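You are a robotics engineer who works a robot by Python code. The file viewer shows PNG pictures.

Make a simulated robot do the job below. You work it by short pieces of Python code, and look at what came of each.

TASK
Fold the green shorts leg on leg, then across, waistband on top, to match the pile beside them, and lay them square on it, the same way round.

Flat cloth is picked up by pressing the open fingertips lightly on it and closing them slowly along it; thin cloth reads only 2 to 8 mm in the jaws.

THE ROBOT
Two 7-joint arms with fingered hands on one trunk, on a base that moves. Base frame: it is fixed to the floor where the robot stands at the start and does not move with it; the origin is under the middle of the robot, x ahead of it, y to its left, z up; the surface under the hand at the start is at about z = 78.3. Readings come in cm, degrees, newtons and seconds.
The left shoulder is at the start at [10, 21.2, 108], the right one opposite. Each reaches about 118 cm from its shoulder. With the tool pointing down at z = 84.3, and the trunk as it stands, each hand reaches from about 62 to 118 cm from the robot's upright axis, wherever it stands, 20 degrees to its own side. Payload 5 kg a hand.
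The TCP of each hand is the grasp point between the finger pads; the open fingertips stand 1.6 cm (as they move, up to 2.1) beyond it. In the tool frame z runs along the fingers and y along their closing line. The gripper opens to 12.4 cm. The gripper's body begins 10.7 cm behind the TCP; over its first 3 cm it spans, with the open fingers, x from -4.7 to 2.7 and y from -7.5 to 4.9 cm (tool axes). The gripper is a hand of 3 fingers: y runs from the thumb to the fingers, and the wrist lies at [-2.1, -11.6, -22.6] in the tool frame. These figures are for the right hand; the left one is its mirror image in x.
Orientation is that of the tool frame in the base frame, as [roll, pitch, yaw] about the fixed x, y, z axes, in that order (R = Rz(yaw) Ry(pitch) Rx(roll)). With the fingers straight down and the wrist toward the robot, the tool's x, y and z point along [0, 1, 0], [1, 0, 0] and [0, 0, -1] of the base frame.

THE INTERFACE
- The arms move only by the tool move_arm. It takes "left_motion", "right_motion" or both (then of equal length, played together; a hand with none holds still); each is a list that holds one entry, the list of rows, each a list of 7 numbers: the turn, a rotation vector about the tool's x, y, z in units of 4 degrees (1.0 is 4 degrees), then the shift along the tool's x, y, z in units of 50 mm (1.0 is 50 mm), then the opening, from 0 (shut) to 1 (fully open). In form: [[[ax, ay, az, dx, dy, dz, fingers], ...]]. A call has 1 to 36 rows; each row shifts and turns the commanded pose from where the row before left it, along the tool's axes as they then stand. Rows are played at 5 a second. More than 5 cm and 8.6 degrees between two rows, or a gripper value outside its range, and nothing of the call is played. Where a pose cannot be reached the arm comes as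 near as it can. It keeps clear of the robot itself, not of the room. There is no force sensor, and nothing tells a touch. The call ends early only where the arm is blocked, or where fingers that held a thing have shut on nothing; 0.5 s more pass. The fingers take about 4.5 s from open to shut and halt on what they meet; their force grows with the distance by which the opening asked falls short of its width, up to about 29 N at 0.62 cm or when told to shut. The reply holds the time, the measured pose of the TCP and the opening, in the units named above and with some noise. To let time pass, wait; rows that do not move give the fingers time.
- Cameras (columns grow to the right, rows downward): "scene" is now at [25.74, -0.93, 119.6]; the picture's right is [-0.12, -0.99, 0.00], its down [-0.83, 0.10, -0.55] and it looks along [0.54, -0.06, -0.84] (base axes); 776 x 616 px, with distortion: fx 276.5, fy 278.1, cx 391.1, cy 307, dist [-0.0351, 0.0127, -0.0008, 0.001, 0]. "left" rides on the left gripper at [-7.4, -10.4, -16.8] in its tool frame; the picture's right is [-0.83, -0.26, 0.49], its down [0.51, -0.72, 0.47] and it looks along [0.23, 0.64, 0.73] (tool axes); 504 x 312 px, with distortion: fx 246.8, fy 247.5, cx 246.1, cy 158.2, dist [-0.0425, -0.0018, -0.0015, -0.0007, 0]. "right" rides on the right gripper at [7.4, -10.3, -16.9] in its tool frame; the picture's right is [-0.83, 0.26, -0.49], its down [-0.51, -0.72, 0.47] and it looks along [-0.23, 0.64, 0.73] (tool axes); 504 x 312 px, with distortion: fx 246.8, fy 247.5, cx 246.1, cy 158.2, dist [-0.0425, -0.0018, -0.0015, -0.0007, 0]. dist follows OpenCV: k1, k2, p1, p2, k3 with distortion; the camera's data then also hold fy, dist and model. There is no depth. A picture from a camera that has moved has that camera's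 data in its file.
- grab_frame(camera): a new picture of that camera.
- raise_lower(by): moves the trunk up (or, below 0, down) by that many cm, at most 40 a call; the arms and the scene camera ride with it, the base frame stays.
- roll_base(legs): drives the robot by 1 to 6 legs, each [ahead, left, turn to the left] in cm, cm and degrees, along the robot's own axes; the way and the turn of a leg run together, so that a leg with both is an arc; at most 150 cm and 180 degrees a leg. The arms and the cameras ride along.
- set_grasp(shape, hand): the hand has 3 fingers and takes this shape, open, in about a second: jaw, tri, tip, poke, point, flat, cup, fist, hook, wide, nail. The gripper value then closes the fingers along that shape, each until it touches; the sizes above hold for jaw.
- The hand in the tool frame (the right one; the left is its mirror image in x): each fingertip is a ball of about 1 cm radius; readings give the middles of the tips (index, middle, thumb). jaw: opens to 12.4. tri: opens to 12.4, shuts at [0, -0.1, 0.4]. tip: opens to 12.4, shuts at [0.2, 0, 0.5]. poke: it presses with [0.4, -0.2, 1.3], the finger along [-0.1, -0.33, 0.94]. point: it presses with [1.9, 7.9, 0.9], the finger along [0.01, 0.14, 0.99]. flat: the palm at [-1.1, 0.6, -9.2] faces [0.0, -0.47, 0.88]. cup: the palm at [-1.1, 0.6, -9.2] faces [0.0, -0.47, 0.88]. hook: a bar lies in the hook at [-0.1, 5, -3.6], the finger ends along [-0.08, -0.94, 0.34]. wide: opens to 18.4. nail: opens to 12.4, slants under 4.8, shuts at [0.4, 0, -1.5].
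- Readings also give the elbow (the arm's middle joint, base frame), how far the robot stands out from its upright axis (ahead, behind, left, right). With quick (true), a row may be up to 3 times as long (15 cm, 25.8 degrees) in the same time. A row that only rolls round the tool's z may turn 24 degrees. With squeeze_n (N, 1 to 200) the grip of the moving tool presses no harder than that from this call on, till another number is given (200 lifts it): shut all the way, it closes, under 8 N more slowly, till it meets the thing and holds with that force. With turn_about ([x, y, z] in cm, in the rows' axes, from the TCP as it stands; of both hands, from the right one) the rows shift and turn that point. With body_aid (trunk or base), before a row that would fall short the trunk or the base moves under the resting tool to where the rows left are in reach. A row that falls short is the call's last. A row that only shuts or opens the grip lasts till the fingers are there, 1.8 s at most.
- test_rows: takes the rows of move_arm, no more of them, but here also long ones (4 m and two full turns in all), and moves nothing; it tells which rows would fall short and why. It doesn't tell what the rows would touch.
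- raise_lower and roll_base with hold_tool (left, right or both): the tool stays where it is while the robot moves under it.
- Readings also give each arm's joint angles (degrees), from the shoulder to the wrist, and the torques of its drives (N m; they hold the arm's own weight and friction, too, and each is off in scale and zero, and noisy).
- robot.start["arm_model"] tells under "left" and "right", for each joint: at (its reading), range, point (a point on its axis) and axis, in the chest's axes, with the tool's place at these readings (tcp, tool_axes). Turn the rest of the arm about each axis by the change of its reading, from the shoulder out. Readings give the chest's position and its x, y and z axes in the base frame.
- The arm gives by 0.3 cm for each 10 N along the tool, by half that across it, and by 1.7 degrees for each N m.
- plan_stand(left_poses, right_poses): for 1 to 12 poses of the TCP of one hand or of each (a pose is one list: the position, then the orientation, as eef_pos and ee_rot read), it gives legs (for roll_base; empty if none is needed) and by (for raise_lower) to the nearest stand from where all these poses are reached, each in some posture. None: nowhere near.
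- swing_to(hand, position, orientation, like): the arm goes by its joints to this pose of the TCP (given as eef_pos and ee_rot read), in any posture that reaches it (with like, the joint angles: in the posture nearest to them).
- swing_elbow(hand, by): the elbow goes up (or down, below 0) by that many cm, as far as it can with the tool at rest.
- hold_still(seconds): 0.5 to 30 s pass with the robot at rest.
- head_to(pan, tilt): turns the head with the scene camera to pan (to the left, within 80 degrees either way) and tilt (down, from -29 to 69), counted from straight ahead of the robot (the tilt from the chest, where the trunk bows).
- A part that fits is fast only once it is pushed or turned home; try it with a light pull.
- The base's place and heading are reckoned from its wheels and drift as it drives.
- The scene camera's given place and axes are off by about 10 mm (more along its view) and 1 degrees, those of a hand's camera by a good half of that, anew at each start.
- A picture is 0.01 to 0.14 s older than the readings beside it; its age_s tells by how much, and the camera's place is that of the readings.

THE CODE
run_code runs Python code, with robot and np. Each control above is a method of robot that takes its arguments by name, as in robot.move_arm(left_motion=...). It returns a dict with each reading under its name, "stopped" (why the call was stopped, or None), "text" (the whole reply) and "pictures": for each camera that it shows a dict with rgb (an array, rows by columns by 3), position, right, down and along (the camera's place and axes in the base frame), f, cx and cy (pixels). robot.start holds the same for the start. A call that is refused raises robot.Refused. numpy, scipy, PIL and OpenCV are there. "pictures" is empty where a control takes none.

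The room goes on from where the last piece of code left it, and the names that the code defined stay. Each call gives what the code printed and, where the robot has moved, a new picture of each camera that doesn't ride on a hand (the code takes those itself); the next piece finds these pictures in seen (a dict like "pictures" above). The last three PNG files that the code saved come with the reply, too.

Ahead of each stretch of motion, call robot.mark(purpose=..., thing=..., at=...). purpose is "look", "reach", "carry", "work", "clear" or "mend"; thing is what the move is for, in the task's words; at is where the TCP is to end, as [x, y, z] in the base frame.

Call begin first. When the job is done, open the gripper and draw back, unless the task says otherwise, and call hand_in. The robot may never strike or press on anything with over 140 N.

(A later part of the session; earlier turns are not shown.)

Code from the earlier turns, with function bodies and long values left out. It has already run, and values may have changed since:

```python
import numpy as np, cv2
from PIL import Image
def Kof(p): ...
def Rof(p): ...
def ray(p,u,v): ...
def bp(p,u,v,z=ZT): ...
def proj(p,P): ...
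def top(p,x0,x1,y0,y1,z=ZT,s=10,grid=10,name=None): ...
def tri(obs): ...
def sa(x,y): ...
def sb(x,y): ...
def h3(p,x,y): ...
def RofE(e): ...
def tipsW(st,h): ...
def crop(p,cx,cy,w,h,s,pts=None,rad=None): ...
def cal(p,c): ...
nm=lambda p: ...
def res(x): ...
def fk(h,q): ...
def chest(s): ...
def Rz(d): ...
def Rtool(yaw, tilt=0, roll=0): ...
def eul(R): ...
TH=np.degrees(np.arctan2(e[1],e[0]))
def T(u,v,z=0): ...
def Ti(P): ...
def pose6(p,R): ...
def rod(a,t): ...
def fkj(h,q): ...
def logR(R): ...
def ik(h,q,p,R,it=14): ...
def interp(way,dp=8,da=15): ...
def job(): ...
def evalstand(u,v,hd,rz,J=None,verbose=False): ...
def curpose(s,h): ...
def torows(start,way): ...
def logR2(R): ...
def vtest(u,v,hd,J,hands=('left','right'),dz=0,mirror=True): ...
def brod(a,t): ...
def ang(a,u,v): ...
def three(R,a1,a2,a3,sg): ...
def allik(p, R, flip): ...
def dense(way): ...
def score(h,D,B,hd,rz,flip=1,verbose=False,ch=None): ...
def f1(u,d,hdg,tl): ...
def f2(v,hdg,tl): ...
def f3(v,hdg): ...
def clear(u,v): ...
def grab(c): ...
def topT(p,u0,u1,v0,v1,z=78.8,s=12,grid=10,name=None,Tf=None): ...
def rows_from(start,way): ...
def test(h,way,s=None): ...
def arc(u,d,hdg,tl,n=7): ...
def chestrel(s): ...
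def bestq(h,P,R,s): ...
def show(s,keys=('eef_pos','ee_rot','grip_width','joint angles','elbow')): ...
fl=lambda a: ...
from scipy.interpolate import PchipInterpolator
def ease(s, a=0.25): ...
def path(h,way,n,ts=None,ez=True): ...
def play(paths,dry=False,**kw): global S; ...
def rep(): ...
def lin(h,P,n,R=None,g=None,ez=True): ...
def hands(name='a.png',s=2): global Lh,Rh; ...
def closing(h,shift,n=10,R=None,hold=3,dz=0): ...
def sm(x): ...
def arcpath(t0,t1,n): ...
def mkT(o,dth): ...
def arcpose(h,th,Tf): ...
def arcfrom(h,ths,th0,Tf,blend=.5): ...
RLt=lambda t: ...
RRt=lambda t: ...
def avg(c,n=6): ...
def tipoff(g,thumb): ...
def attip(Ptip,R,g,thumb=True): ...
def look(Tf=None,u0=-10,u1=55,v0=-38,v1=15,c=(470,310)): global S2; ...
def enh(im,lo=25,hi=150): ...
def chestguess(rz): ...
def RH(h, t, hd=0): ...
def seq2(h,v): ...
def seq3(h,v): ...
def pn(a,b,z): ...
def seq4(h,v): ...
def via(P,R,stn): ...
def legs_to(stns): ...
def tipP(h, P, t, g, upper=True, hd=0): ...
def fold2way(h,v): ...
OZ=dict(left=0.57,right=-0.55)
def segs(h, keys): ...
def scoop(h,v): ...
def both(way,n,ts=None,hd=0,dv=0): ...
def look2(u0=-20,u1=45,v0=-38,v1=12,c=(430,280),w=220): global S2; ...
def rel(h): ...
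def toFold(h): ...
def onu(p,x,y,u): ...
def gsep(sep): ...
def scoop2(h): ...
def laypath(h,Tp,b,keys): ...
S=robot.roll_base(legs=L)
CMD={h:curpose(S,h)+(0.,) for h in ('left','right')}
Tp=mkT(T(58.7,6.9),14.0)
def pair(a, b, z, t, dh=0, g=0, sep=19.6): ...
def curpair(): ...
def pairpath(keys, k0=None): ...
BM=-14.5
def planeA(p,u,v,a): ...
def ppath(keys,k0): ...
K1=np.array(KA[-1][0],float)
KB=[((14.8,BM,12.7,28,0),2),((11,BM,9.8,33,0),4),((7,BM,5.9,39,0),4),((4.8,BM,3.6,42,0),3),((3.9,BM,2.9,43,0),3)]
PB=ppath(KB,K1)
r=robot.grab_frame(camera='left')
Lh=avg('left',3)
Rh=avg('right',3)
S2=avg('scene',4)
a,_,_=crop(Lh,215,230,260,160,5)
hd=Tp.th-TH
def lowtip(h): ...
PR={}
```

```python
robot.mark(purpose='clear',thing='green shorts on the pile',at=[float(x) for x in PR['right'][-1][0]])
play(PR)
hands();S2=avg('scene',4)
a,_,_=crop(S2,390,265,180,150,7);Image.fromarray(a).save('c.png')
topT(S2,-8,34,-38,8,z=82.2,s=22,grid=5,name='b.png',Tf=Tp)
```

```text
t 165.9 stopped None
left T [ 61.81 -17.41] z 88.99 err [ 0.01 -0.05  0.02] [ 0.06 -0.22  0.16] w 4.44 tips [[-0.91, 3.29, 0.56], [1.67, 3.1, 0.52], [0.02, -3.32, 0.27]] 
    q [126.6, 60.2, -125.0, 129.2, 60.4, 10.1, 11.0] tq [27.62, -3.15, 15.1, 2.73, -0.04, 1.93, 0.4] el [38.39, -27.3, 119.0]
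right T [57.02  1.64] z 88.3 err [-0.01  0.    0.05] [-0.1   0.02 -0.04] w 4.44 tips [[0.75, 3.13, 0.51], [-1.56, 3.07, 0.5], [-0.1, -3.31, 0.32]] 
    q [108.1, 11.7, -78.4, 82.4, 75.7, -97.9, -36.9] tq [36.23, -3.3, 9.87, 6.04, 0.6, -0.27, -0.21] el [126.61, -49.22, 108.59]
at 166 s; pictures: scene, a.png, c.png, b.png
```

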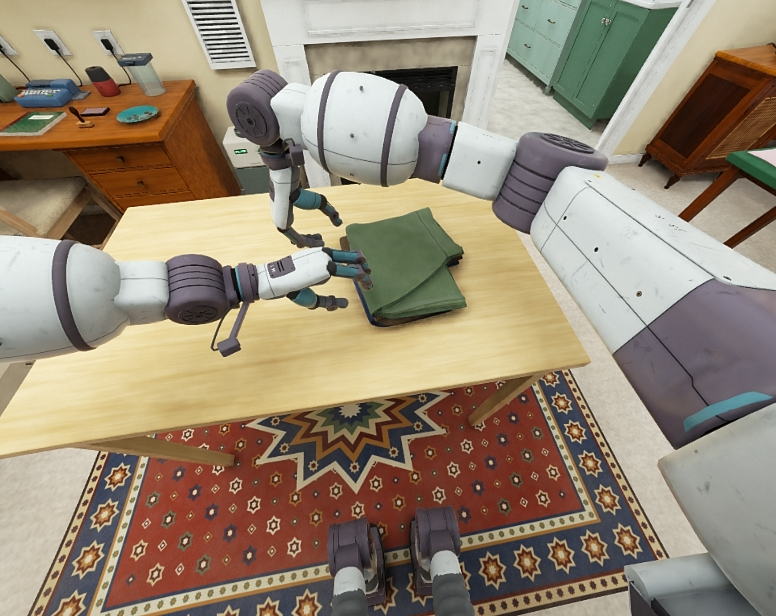

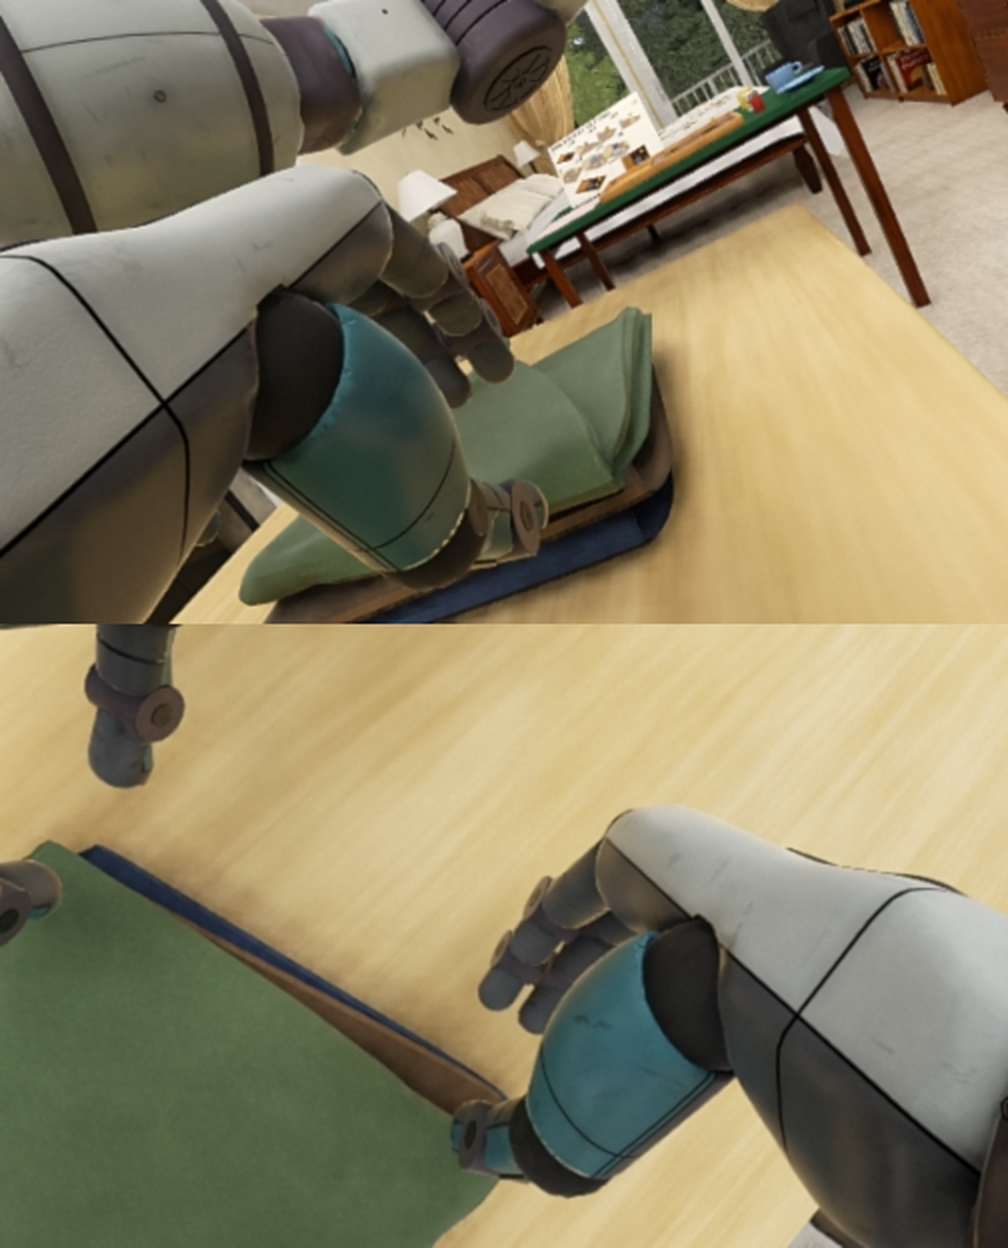

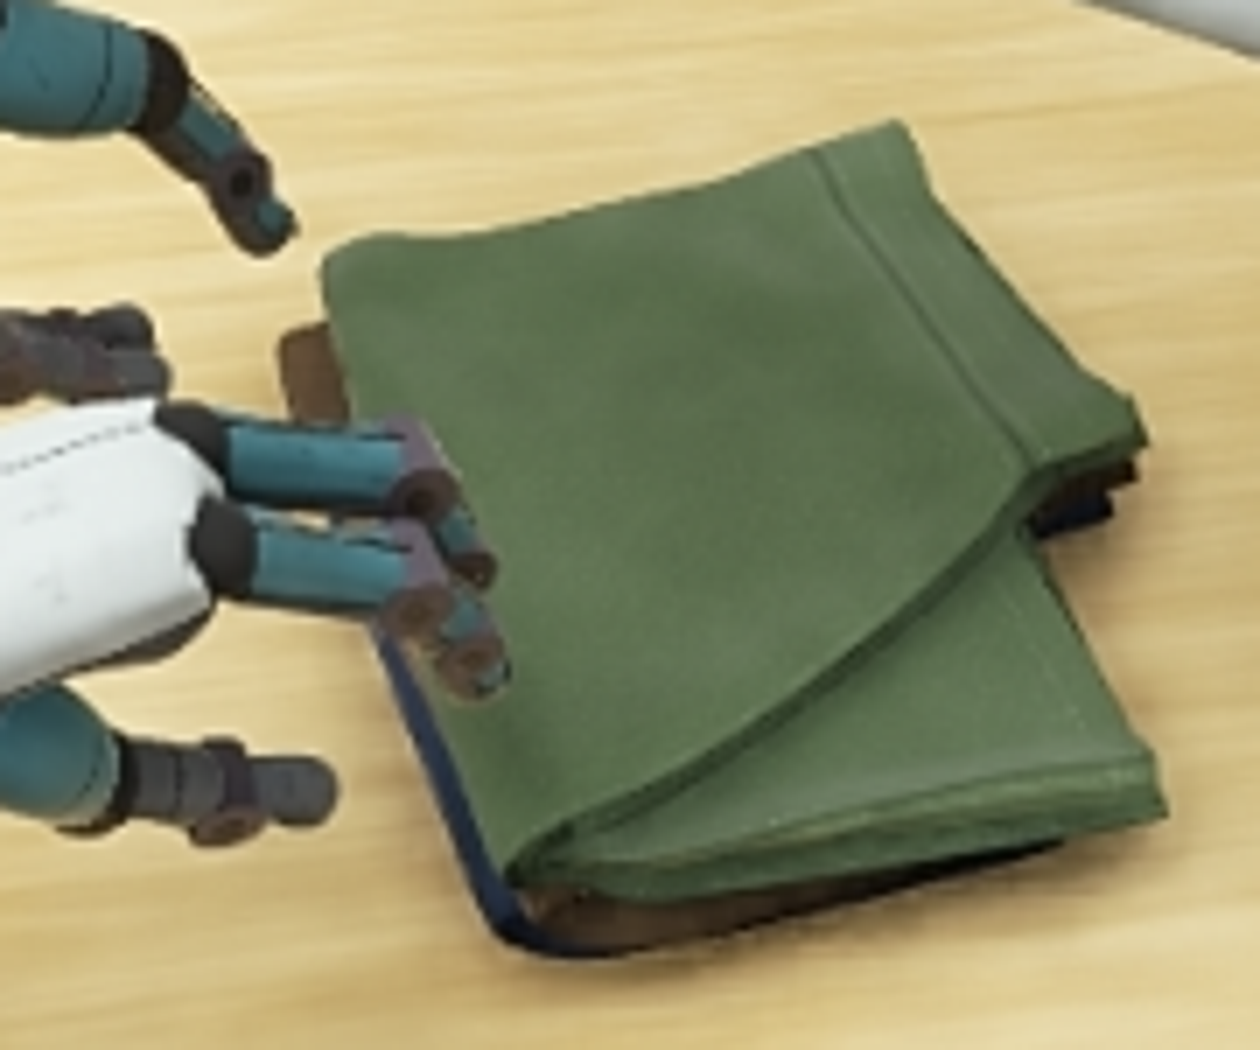

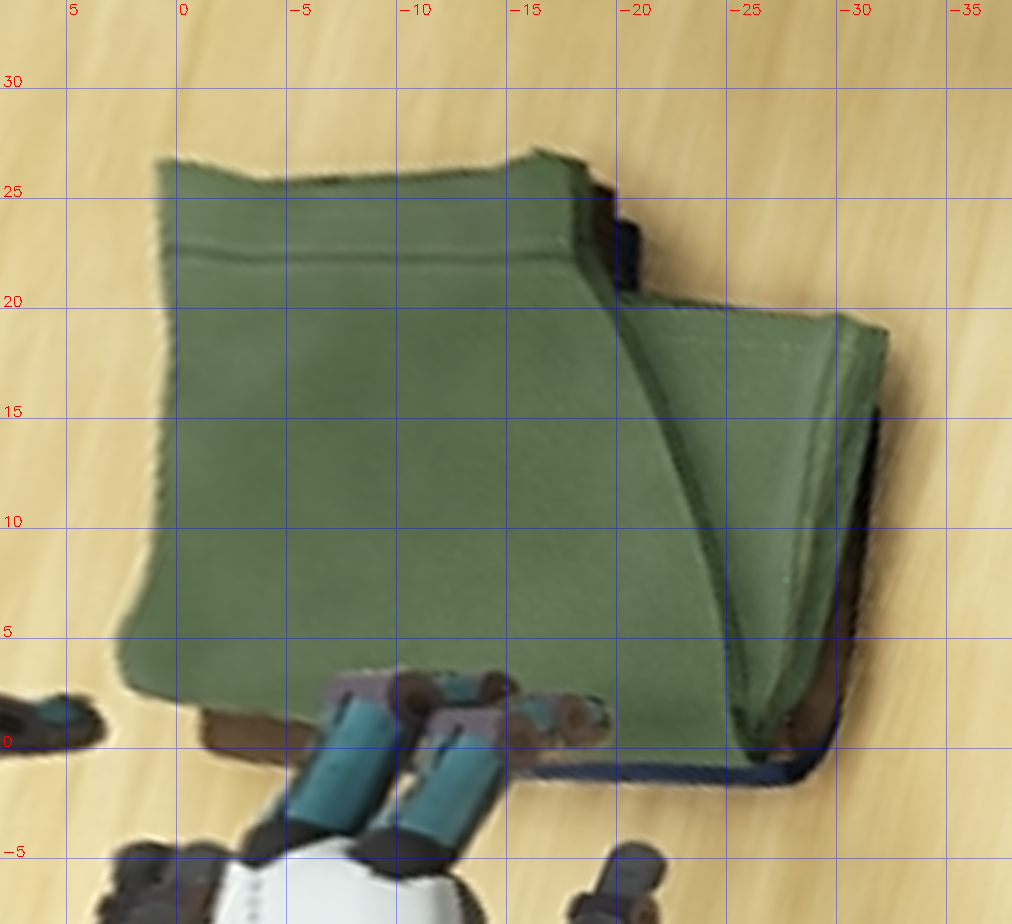

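```python
Lh=avg('left',4);Rh=avg('right',4)
a,x0,y0=crop(Lh,225,232,250,160,5);Image.fromarray(np.clip((a/255.)**0.7*255,0,255).astype(np.uint8)).save('a.png');print(x0,y0)
topT(Rh,-8,24,-34,8,z=82.5,s=24,grid=5,name='b.png',Tf=Tp)
print(Tp.inv(Rh['position']),Tp.inv(Lh['position']))
for o in [[(Lh,122.5,292),(S2,300+325/7-.5,190+262/7-.5)],[(Lh,310,243),(S2,300+508/7-.5,190+880/7-.5),(Rh,24,108)],[(Lh,325,157),(S2,300+1167/7-.5,190+815/7-.5)],[(Lh,316,153.5),(S2,300+1140/7-.5,190+740/7-.5)]]:
    X,e=tri(o);print(Tp.inv(X)-[0,0,81.1],e)
```

```text
100 152
[ -5.47 -12.2  108.45] [-20.92 -31.86  96.08]
[ 2.12 -1.99  4.25] [[-2.0, 0.4], [0.7, 0.7]]
[ -0.45 -26.77   1.06] [[-4.1, 0.6], [1.3, 1.1], [0.3, -2.2]]
[ 18.89 -32.56   0.91] [[-2.1, -0.1], [0.2, 1.5]]
[ 18.39 -31.23   2.66] [[-5.1, -0.3], [0.6, 3.7]]
at 166 s; pictures: a.png, b.png
```

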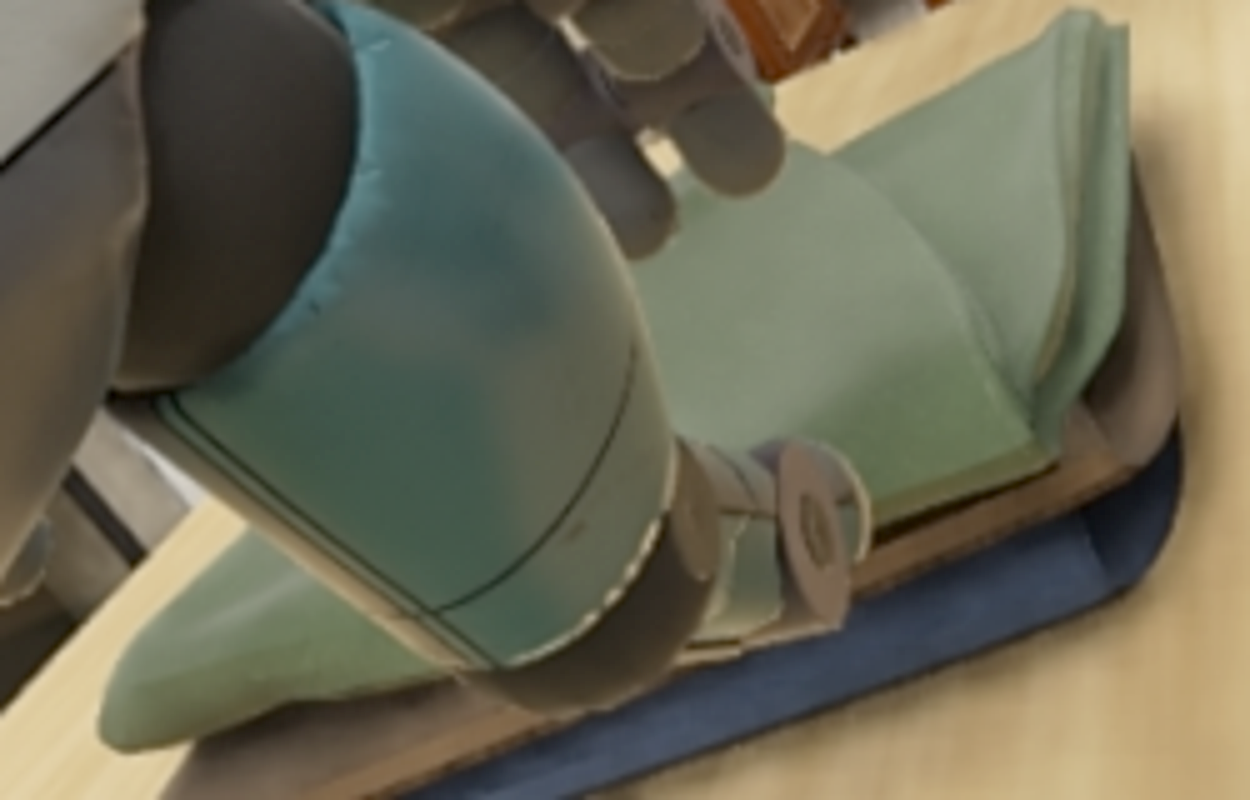

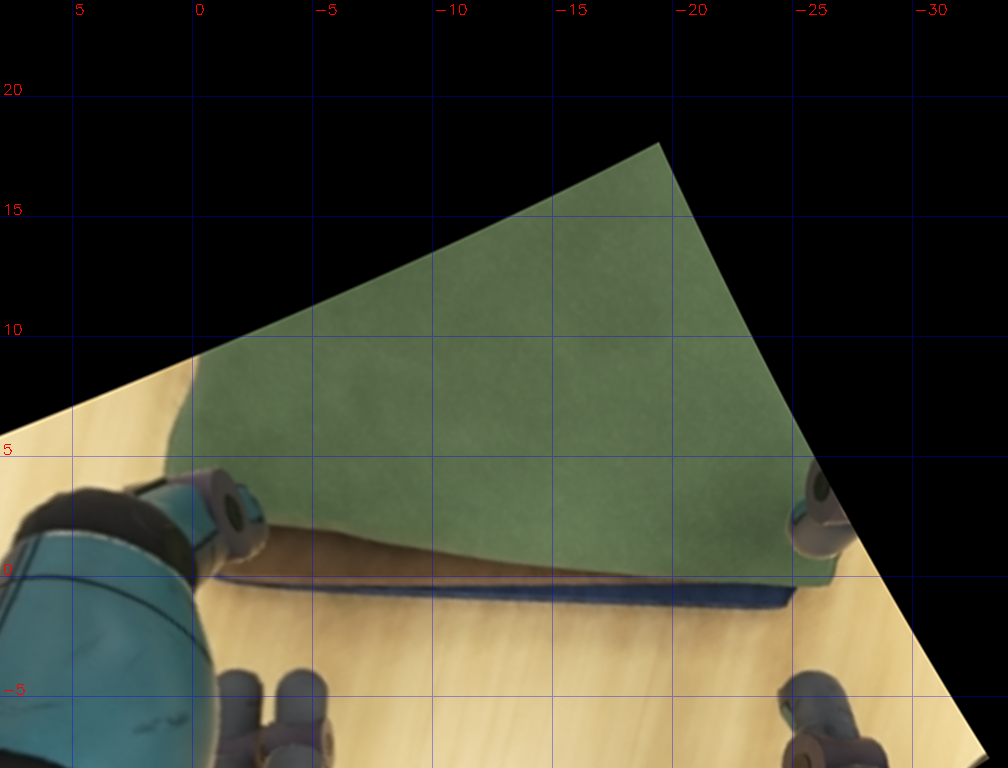

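```python
def PP(h,a,b,z,t,g): return (Tp(a,b,81.1+z+OZ[h]),RH(h,t,hd),g)
g3=gsep(3.3)
WR=segs('right',[(PP('right',1.0,-3.9,8.3,19,gsep(4.6)),4),(PP('right',4.2,-3.3,7.2,4,g3),4),(PP('right',4.3,-3.3,3.6,3,g3),4),(PP('right',4.2,-3.3,2.8,3,g3),3),(PP('right',4.2,-3.3,2.8,3,g3),3),(PP('right',4.0,-3.3,5.5,4,g3),3),(PP('right',1.0,-3.3,10,12,gsep(5)),4)])
WL=path('left',[PP('left',-9,-27,15,28,1.0)],25)
PQ={'right':WR,'left':WL}
play(PQ,dry=True)
print([Tp.inv(w[0]).round(1).tolist() for w in WR])
```

```text
right 25 max step cm 1.64 deg 4.75
left 25 max step cm 0.54 deg 0.53
every row is in reach
[[-1.9, -4.5, 88.6], [-0.9, -4.3, 88.7], [0.1, -4.1, 88.8], [1.0, -3.9, 88.8], [2.0, -3.7, 88.8], [3.0, -3.5, 88.5], [3.8, -3.4, 88.2], [4.2, -3.3, 87.8], [4.2, -3.3, 87.0], [4.3, -3.3, 85.9], [4.3, -3.3, 84.9], [4.3, -3.3, 84.1], [4.3, -3.3, 83.8], [4.2, -3.3, 83.5], [4.2, -3.3, 83.4], [4.2, -3.3, 83.4], [4.2, -3.3, 83.4], [4.2, -3.3, 83.4], [4.2, -3.3, 83.8], [4.1, -3.3, 84.9], [4.0, -3.3, 86.0], [3.7, -3.3, 87.1], [3.0, -3.3, 88.2], [2.1, -3.3, 89.3], [1.0, -3.3, 90.6]]
at 166 s; pictures: scene
```

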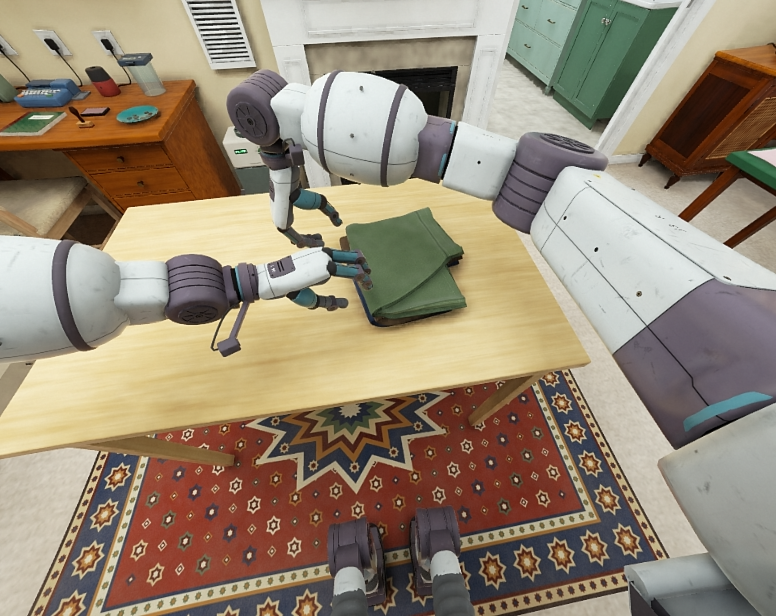

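```python
WR=segs('right',[(PP('right',1.6,-3.9,8.4,19,gsep(4.6)),4),(PP('right',5.2,-3.3,7.2,4,g3),4),(PP('right',5.3,-3.3,3.8,3,g3),4),(PP('right',5.1,-3.3,2.9,3,g3),3),(PP('right',5.1,-3.3,2.9,3,g3),2)])
WL=path('left',[PP('left',-9,-27,15,28,1.0)],17)
robot.mark(purpose='work',thing='pat the fold of the green shorts flat',at=[float(x) for x in WR[-1][0]])
play({'right':WR,'left':WL})
hands();S2=avg('scene',2)
a,_,_=crop(S2,390,255,180,160,7);Image.fromarray(a).save('c.png')
```

```text
t 169.7 stopped None
left T [ 56.54 -21.48] z 96.68 err [ 0.03 -0.02  0.01] [-0.14 -0.18 -0.04] w 11.18 tips [[-0.86, 6.41, 0.5], [1.58, 6.45, 0.54], [0.02, -6.74, 0.34]] 
    q [159.5, 63.0, -146.5, 138.2, 7.5, 6.1, 75.4] tq [22.42, -15.31, 13.97, -0.56, 0.34, 0.7, 0.32] el [34.11, -32.1, 130.81]
right T [64.51  4.92] z 83.81 err [ 0.05 -0.03  0.36] [ 0.28 -0.16  0.06] w 1.2 tips [[0.88, 1.51, 0.48], [-1.51, 1.5, 0.41], [-0.02, -1.77, 0.44]] 
    q [95.2, 25.9, -62.5, 80.2, 93.1, -82.1, -58.7] tq [31.2, 1.69, 6.44, 8.33, 1.13, 0.41, -0.21] el [134.5, -59.61, 100.69]
at 170 s; pictures: scene, a.png, c.png
```

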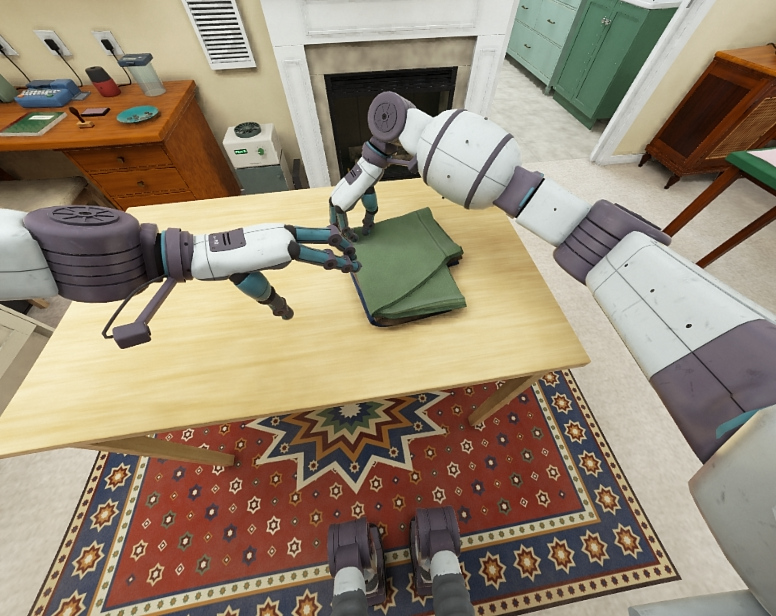

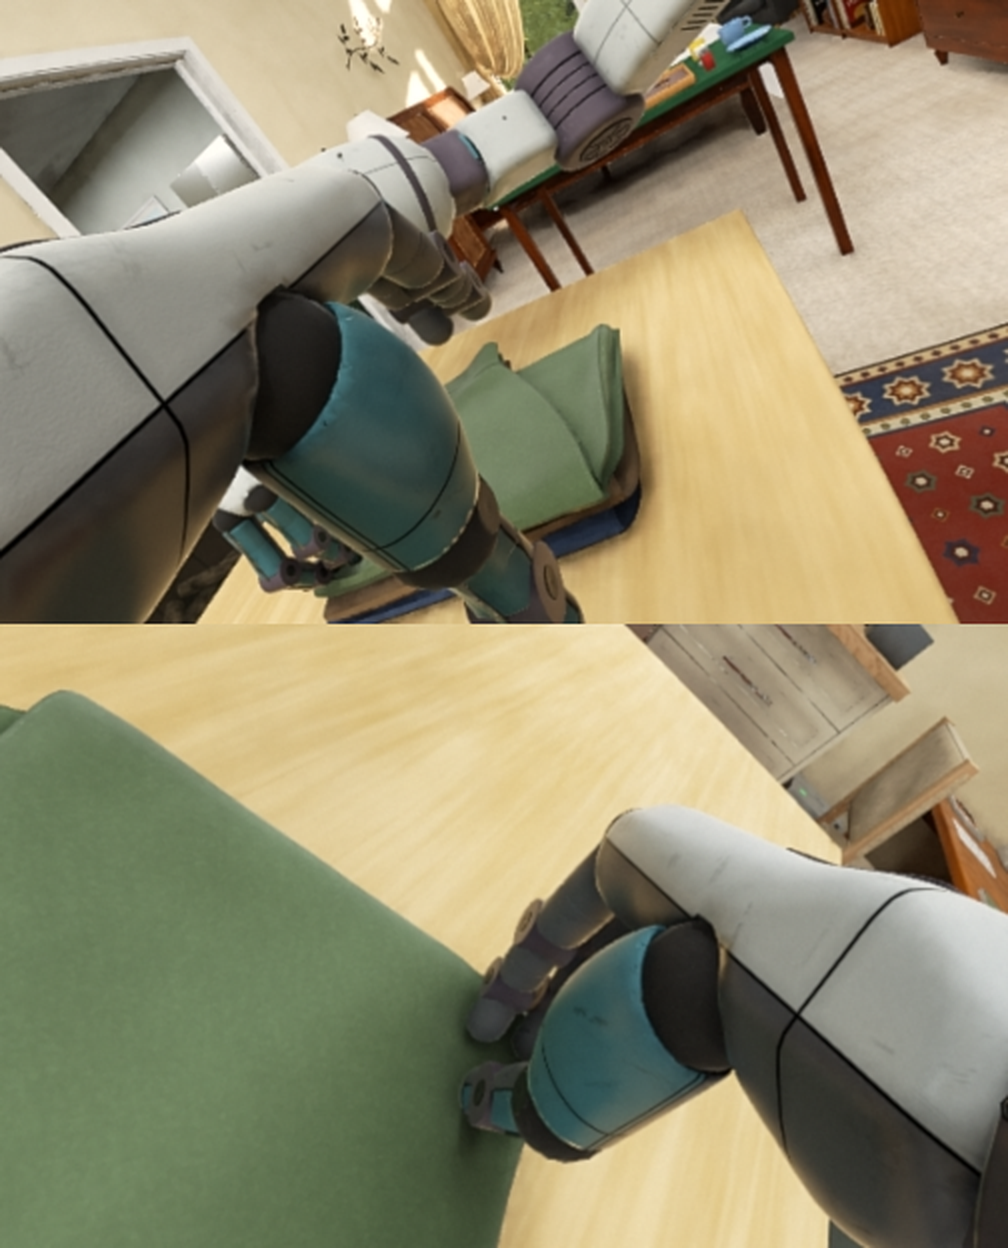

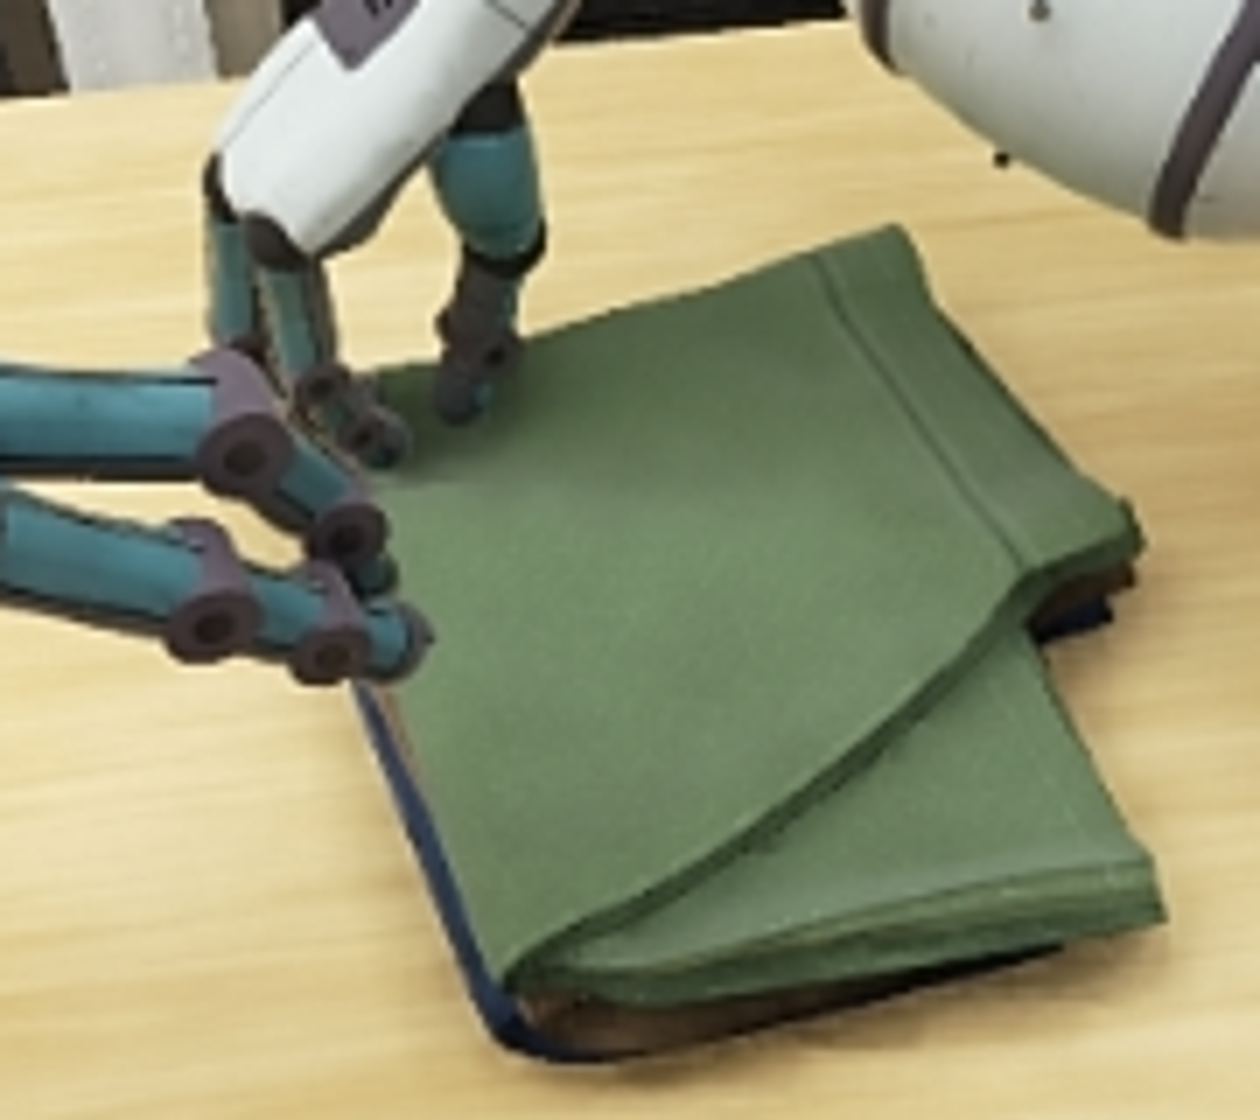

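```python
WR=segs('right',[(PP('right',5.1,-3.3,4.6,3,g3),3),(PP('right',4.6,-3.0,9,5,0.3),4),(PP('right',0,0,17,12,0.8),9),(PP('right',-2,1,19,15,1.0),6)])
play({'right':WR},dry=True)
robot.mark(purpose='clear',thing='green shorts on the pile',at=[float(x) for x in WR[-1][0]])
play({'right':WR})
hands();S2=avg('scene',4)
a,_,_=crop(S2,400,262,170,150,8);Image.fromarray(a).save('c.png')
topT(S2,-8,34,-38,8,z=82.6,s=22,grid=5,name='b.png',Tf=Tp)
```

```text
right 22 max step cm 1.23 deg 0.78
every row is in reach
t 174.8 stopped None
left T [ 56.52 -21.42] z 96.64 err [ 0.04  0.04 -0.03] [-0.23 -0.16 -0.04] w 11.83 tips [[-0.87, 7.15, 0.35], [1.62, 7.25, 0.54], [0.0, -7.32, 0.23]] 
    q [159.6, 62.9, -146.6, 138.2, 7.6, 6.1, 75.3] tq [22.55, -13.97, 13.35, -0.17, 0.24, 0.6, 0.38] el [34.11, -32.1, 130.81]
right T [56.49  7.42] z 99.54 err [-0.01  0.04 -0.01] [-0.18  0.14 -0.04] w 9.72 tips [[0.9, 5.75, 0.53], [-1.58, 5.77, 0.51], [0.05, -5.91, 0.41]] 
    q [110.8, 13.5, -65.0, 72.7, 90.2, -93.8, -47.9] tq [36.4, -2.46, 9.53, 7.29, 1.5, 0.81, 0.0] el [128.28, -49.68, 111.6]
at 178 s; pictures: scene, a.png, c.png, b.png
```

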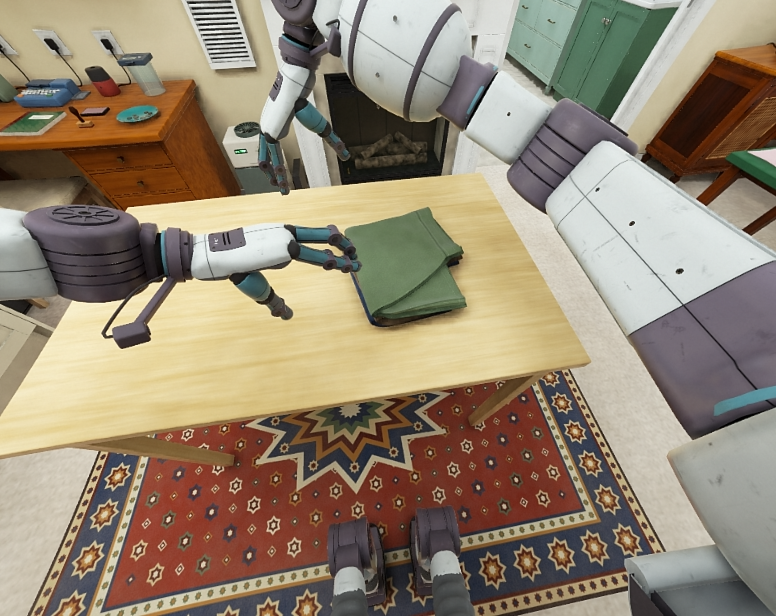

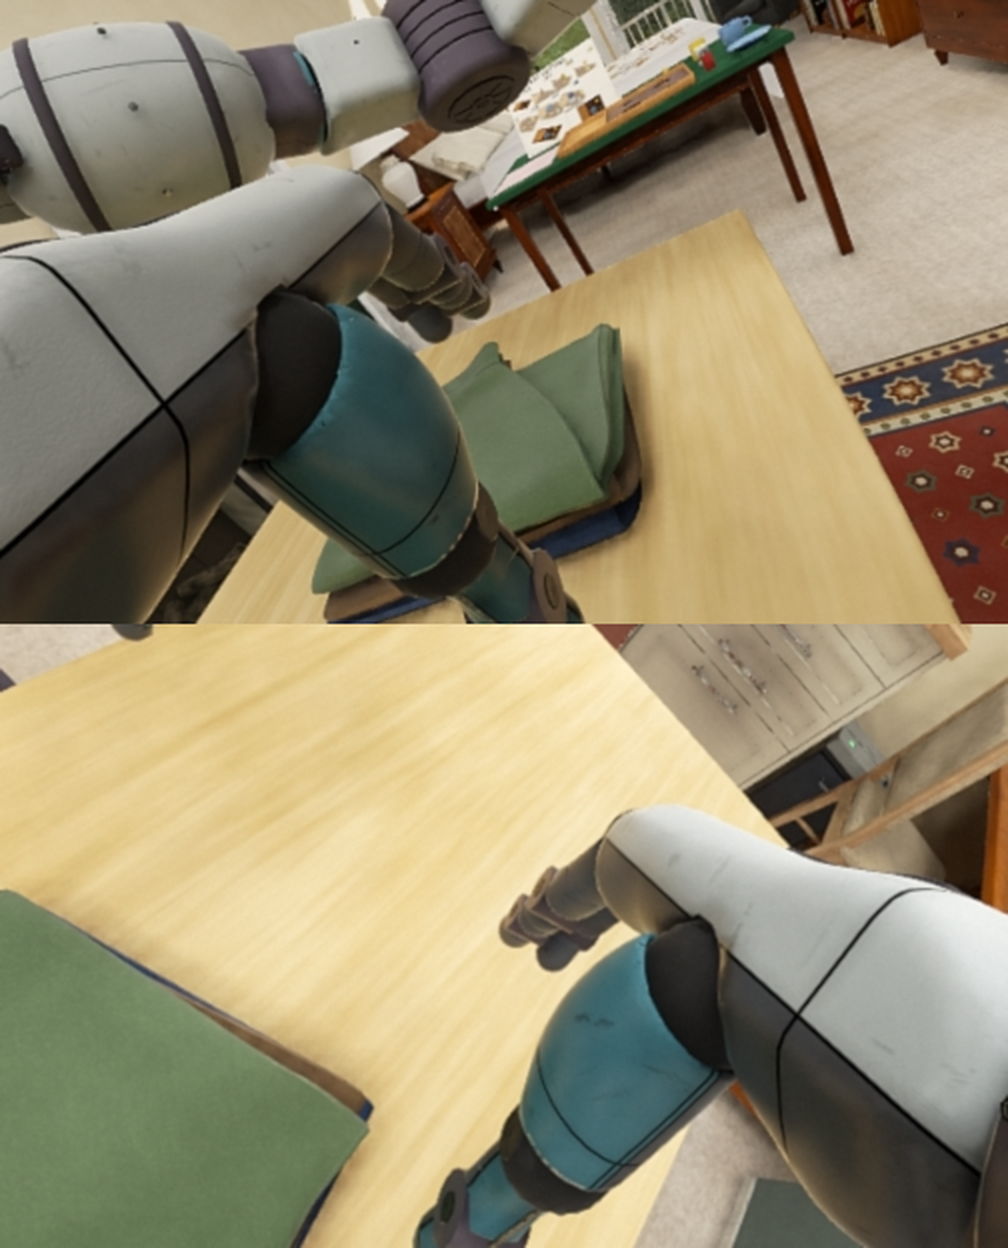

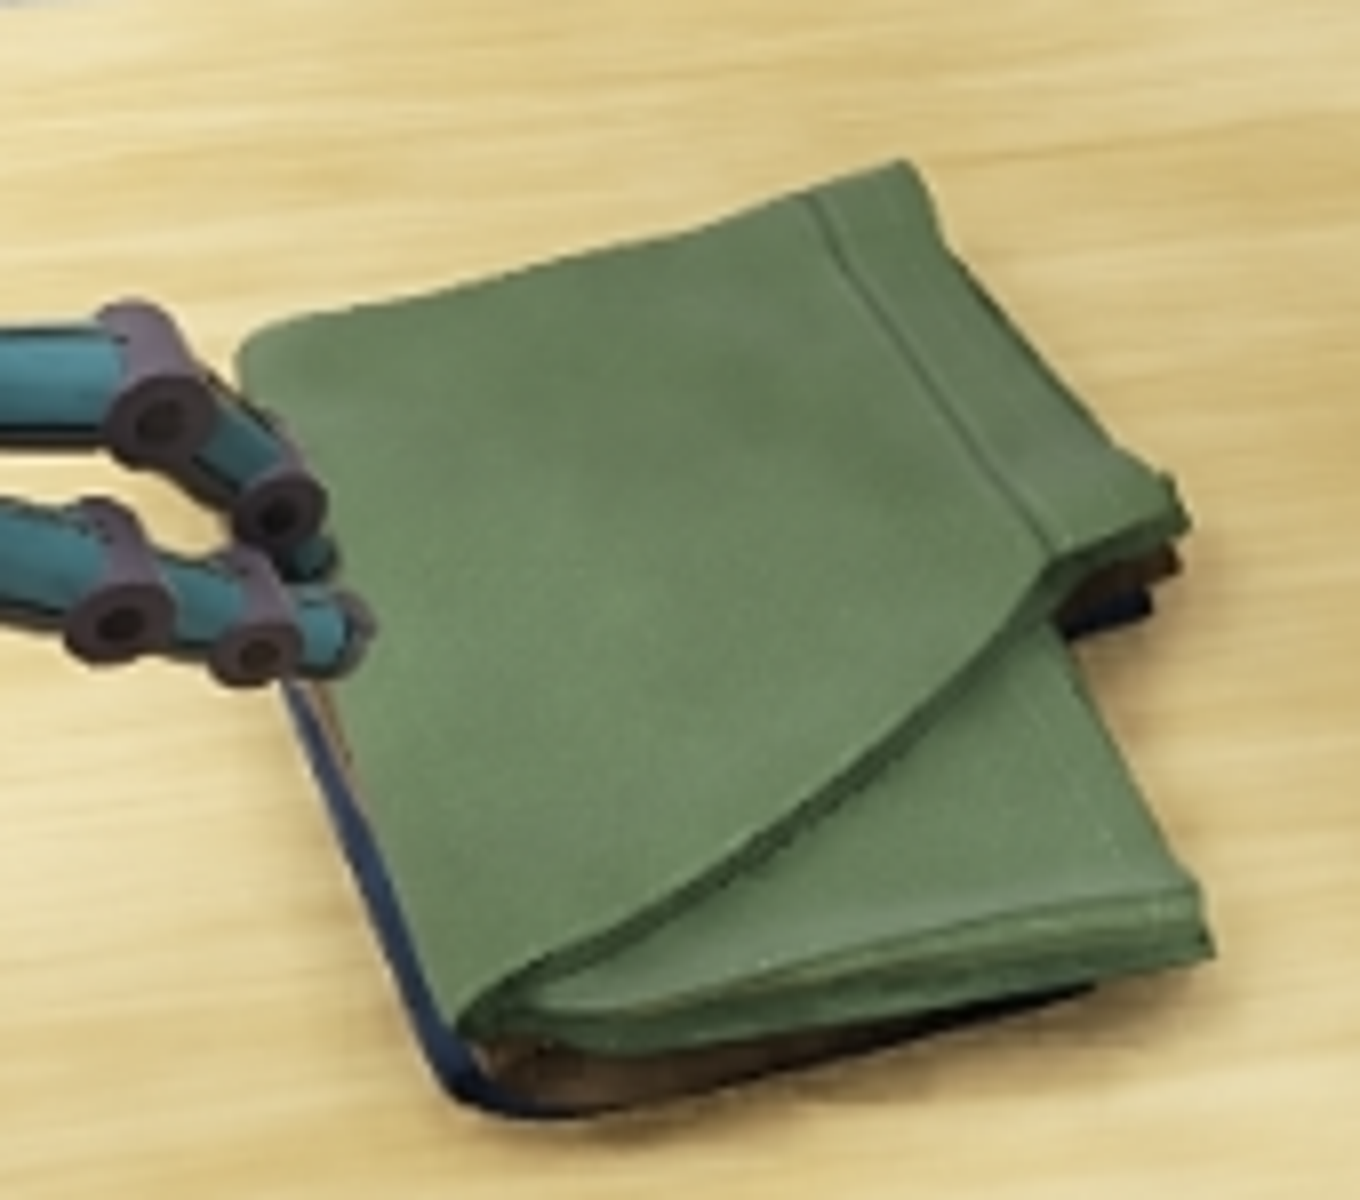

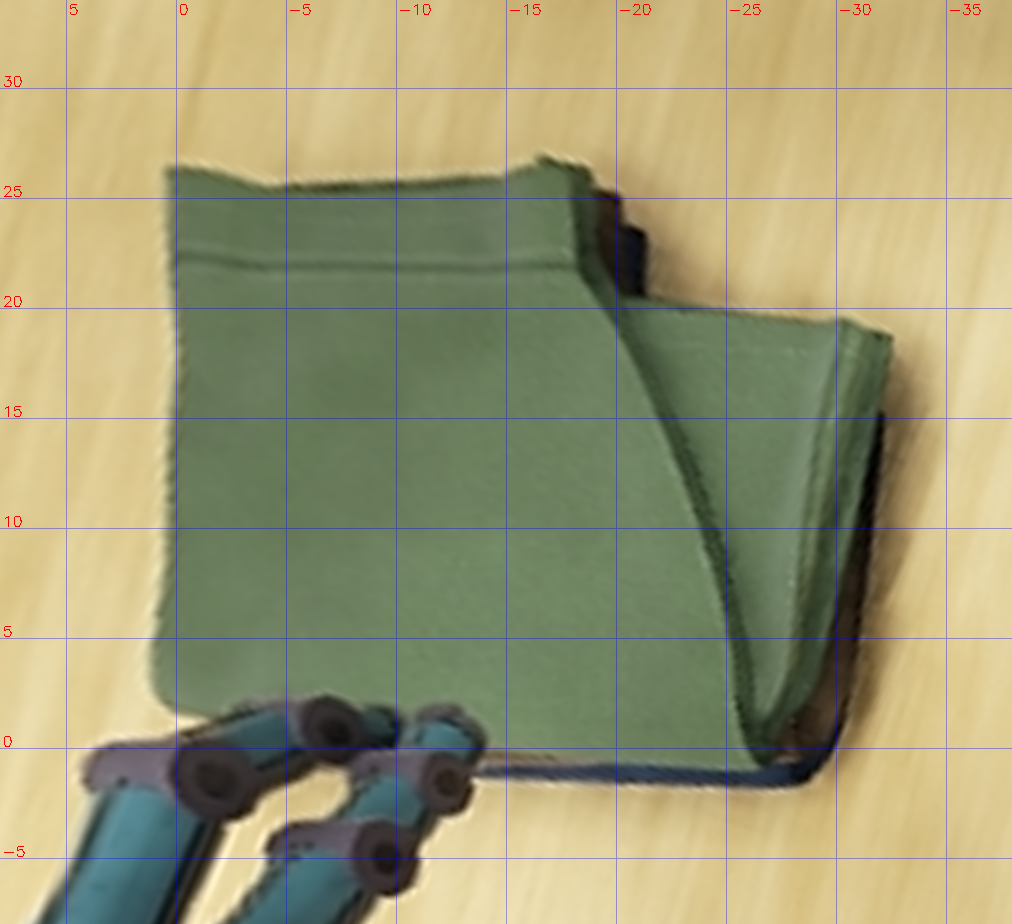

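```python
Rh=avg('right',4);Lh=avg('left',4);S3=avg('scene',4)
topT(Rh,-8,26,-34,8,z=82.3,s=24,grid=5,name='a.png',Tf=Tp)
topT(Lh,-8,34,-38,8,z=82.3,s=22,grid=5,name='b.png',Tf=Tp)
d=np.abs(S3['rgb'].astype(float)-S2['rgb'].astype(float))[200:335,370:475].mean();print('change in the scene picture over the pile',d)
for h in ('left','right'):
    p,R=curpose(S,h);print(h,[ (Tp.inv(p+R@np.array(t))-[0,0,81.1+OZ[h]]).round(1).tolist() for t in S[h+'_fingertips']])
```

```text
change in the scene picture over the pile 0.4325220458553792
left [[-2.5, -27.8, 18.0], [-2.3, -25.3, 17.9], [-15.3, -27.0, 11.3]]
right [[-7.4, 0.1, 17.0], [-7.5, 2.6, 17.0], [3.8, 1.0, 20.1]]
at 185 s; pictures: a.png, b.png
```

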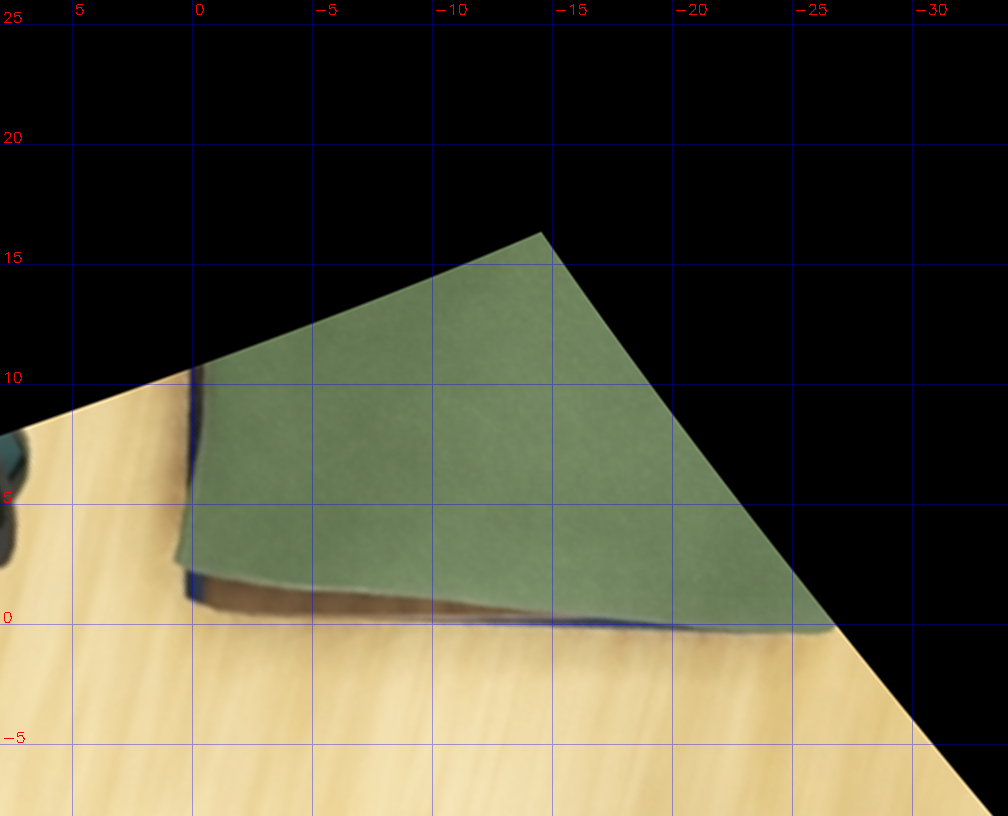

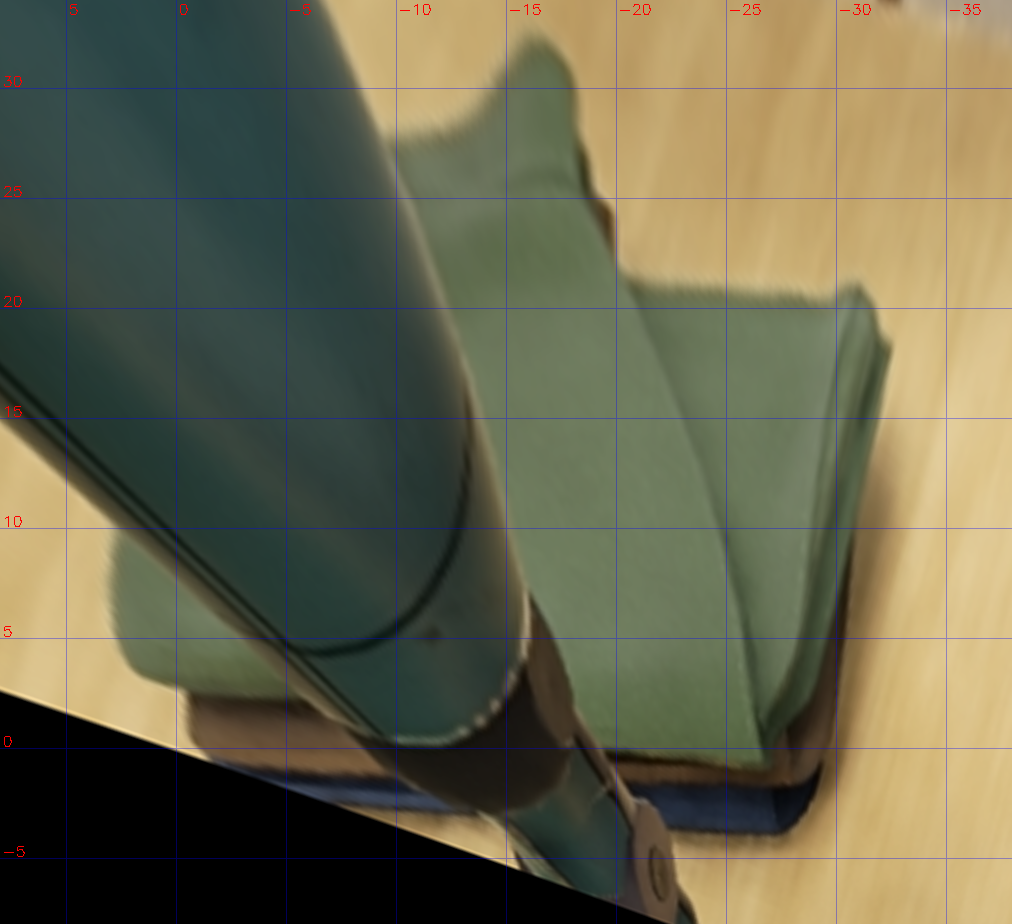

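```python
a,x0,y0=crop(Lh,265,185,110,70,11);Image.fromarray(a).save('a.png');print(x0,y0)
a,x0,y0=crop(S3,450,250,50,50,20);Image.fromarray(np.clip((a/255.)**0.7*255,0,255).astype(np.uint8)).save('b.png');print(x0,y0)
for o in [[(Lh,245.5,171),(S3,460.3,246)],[(Lh,156.5,292),(S3,344.5,230.5),(Rh,183.5,252)],[(Lh,303,161.5),(S3,464,296.5)],[(Lh,309,164),(S3,466.3,306)]]:
    X,e=tri(o);print(Tp.inv(X)-[0,0,81.1],e)
```

```text
210 150
425 225
[ 24.66 -19.08   4.3 ] [[-1.0, -0.1], [0.2, 1.0]]
[2.36 0.12 2.28] [[0.7, 2.7], [1.6, -2.3], [-0.8, -2.6]]
[ 18.69 -31.29   2.48] [[-2.9, -0.3], [0.2, 2.6]]
[ 18.99 -32.33   0.85] [[-0.7, -0.1], [0.0, 0.6]]
at 185 s; pictures: a.png, b.png
```

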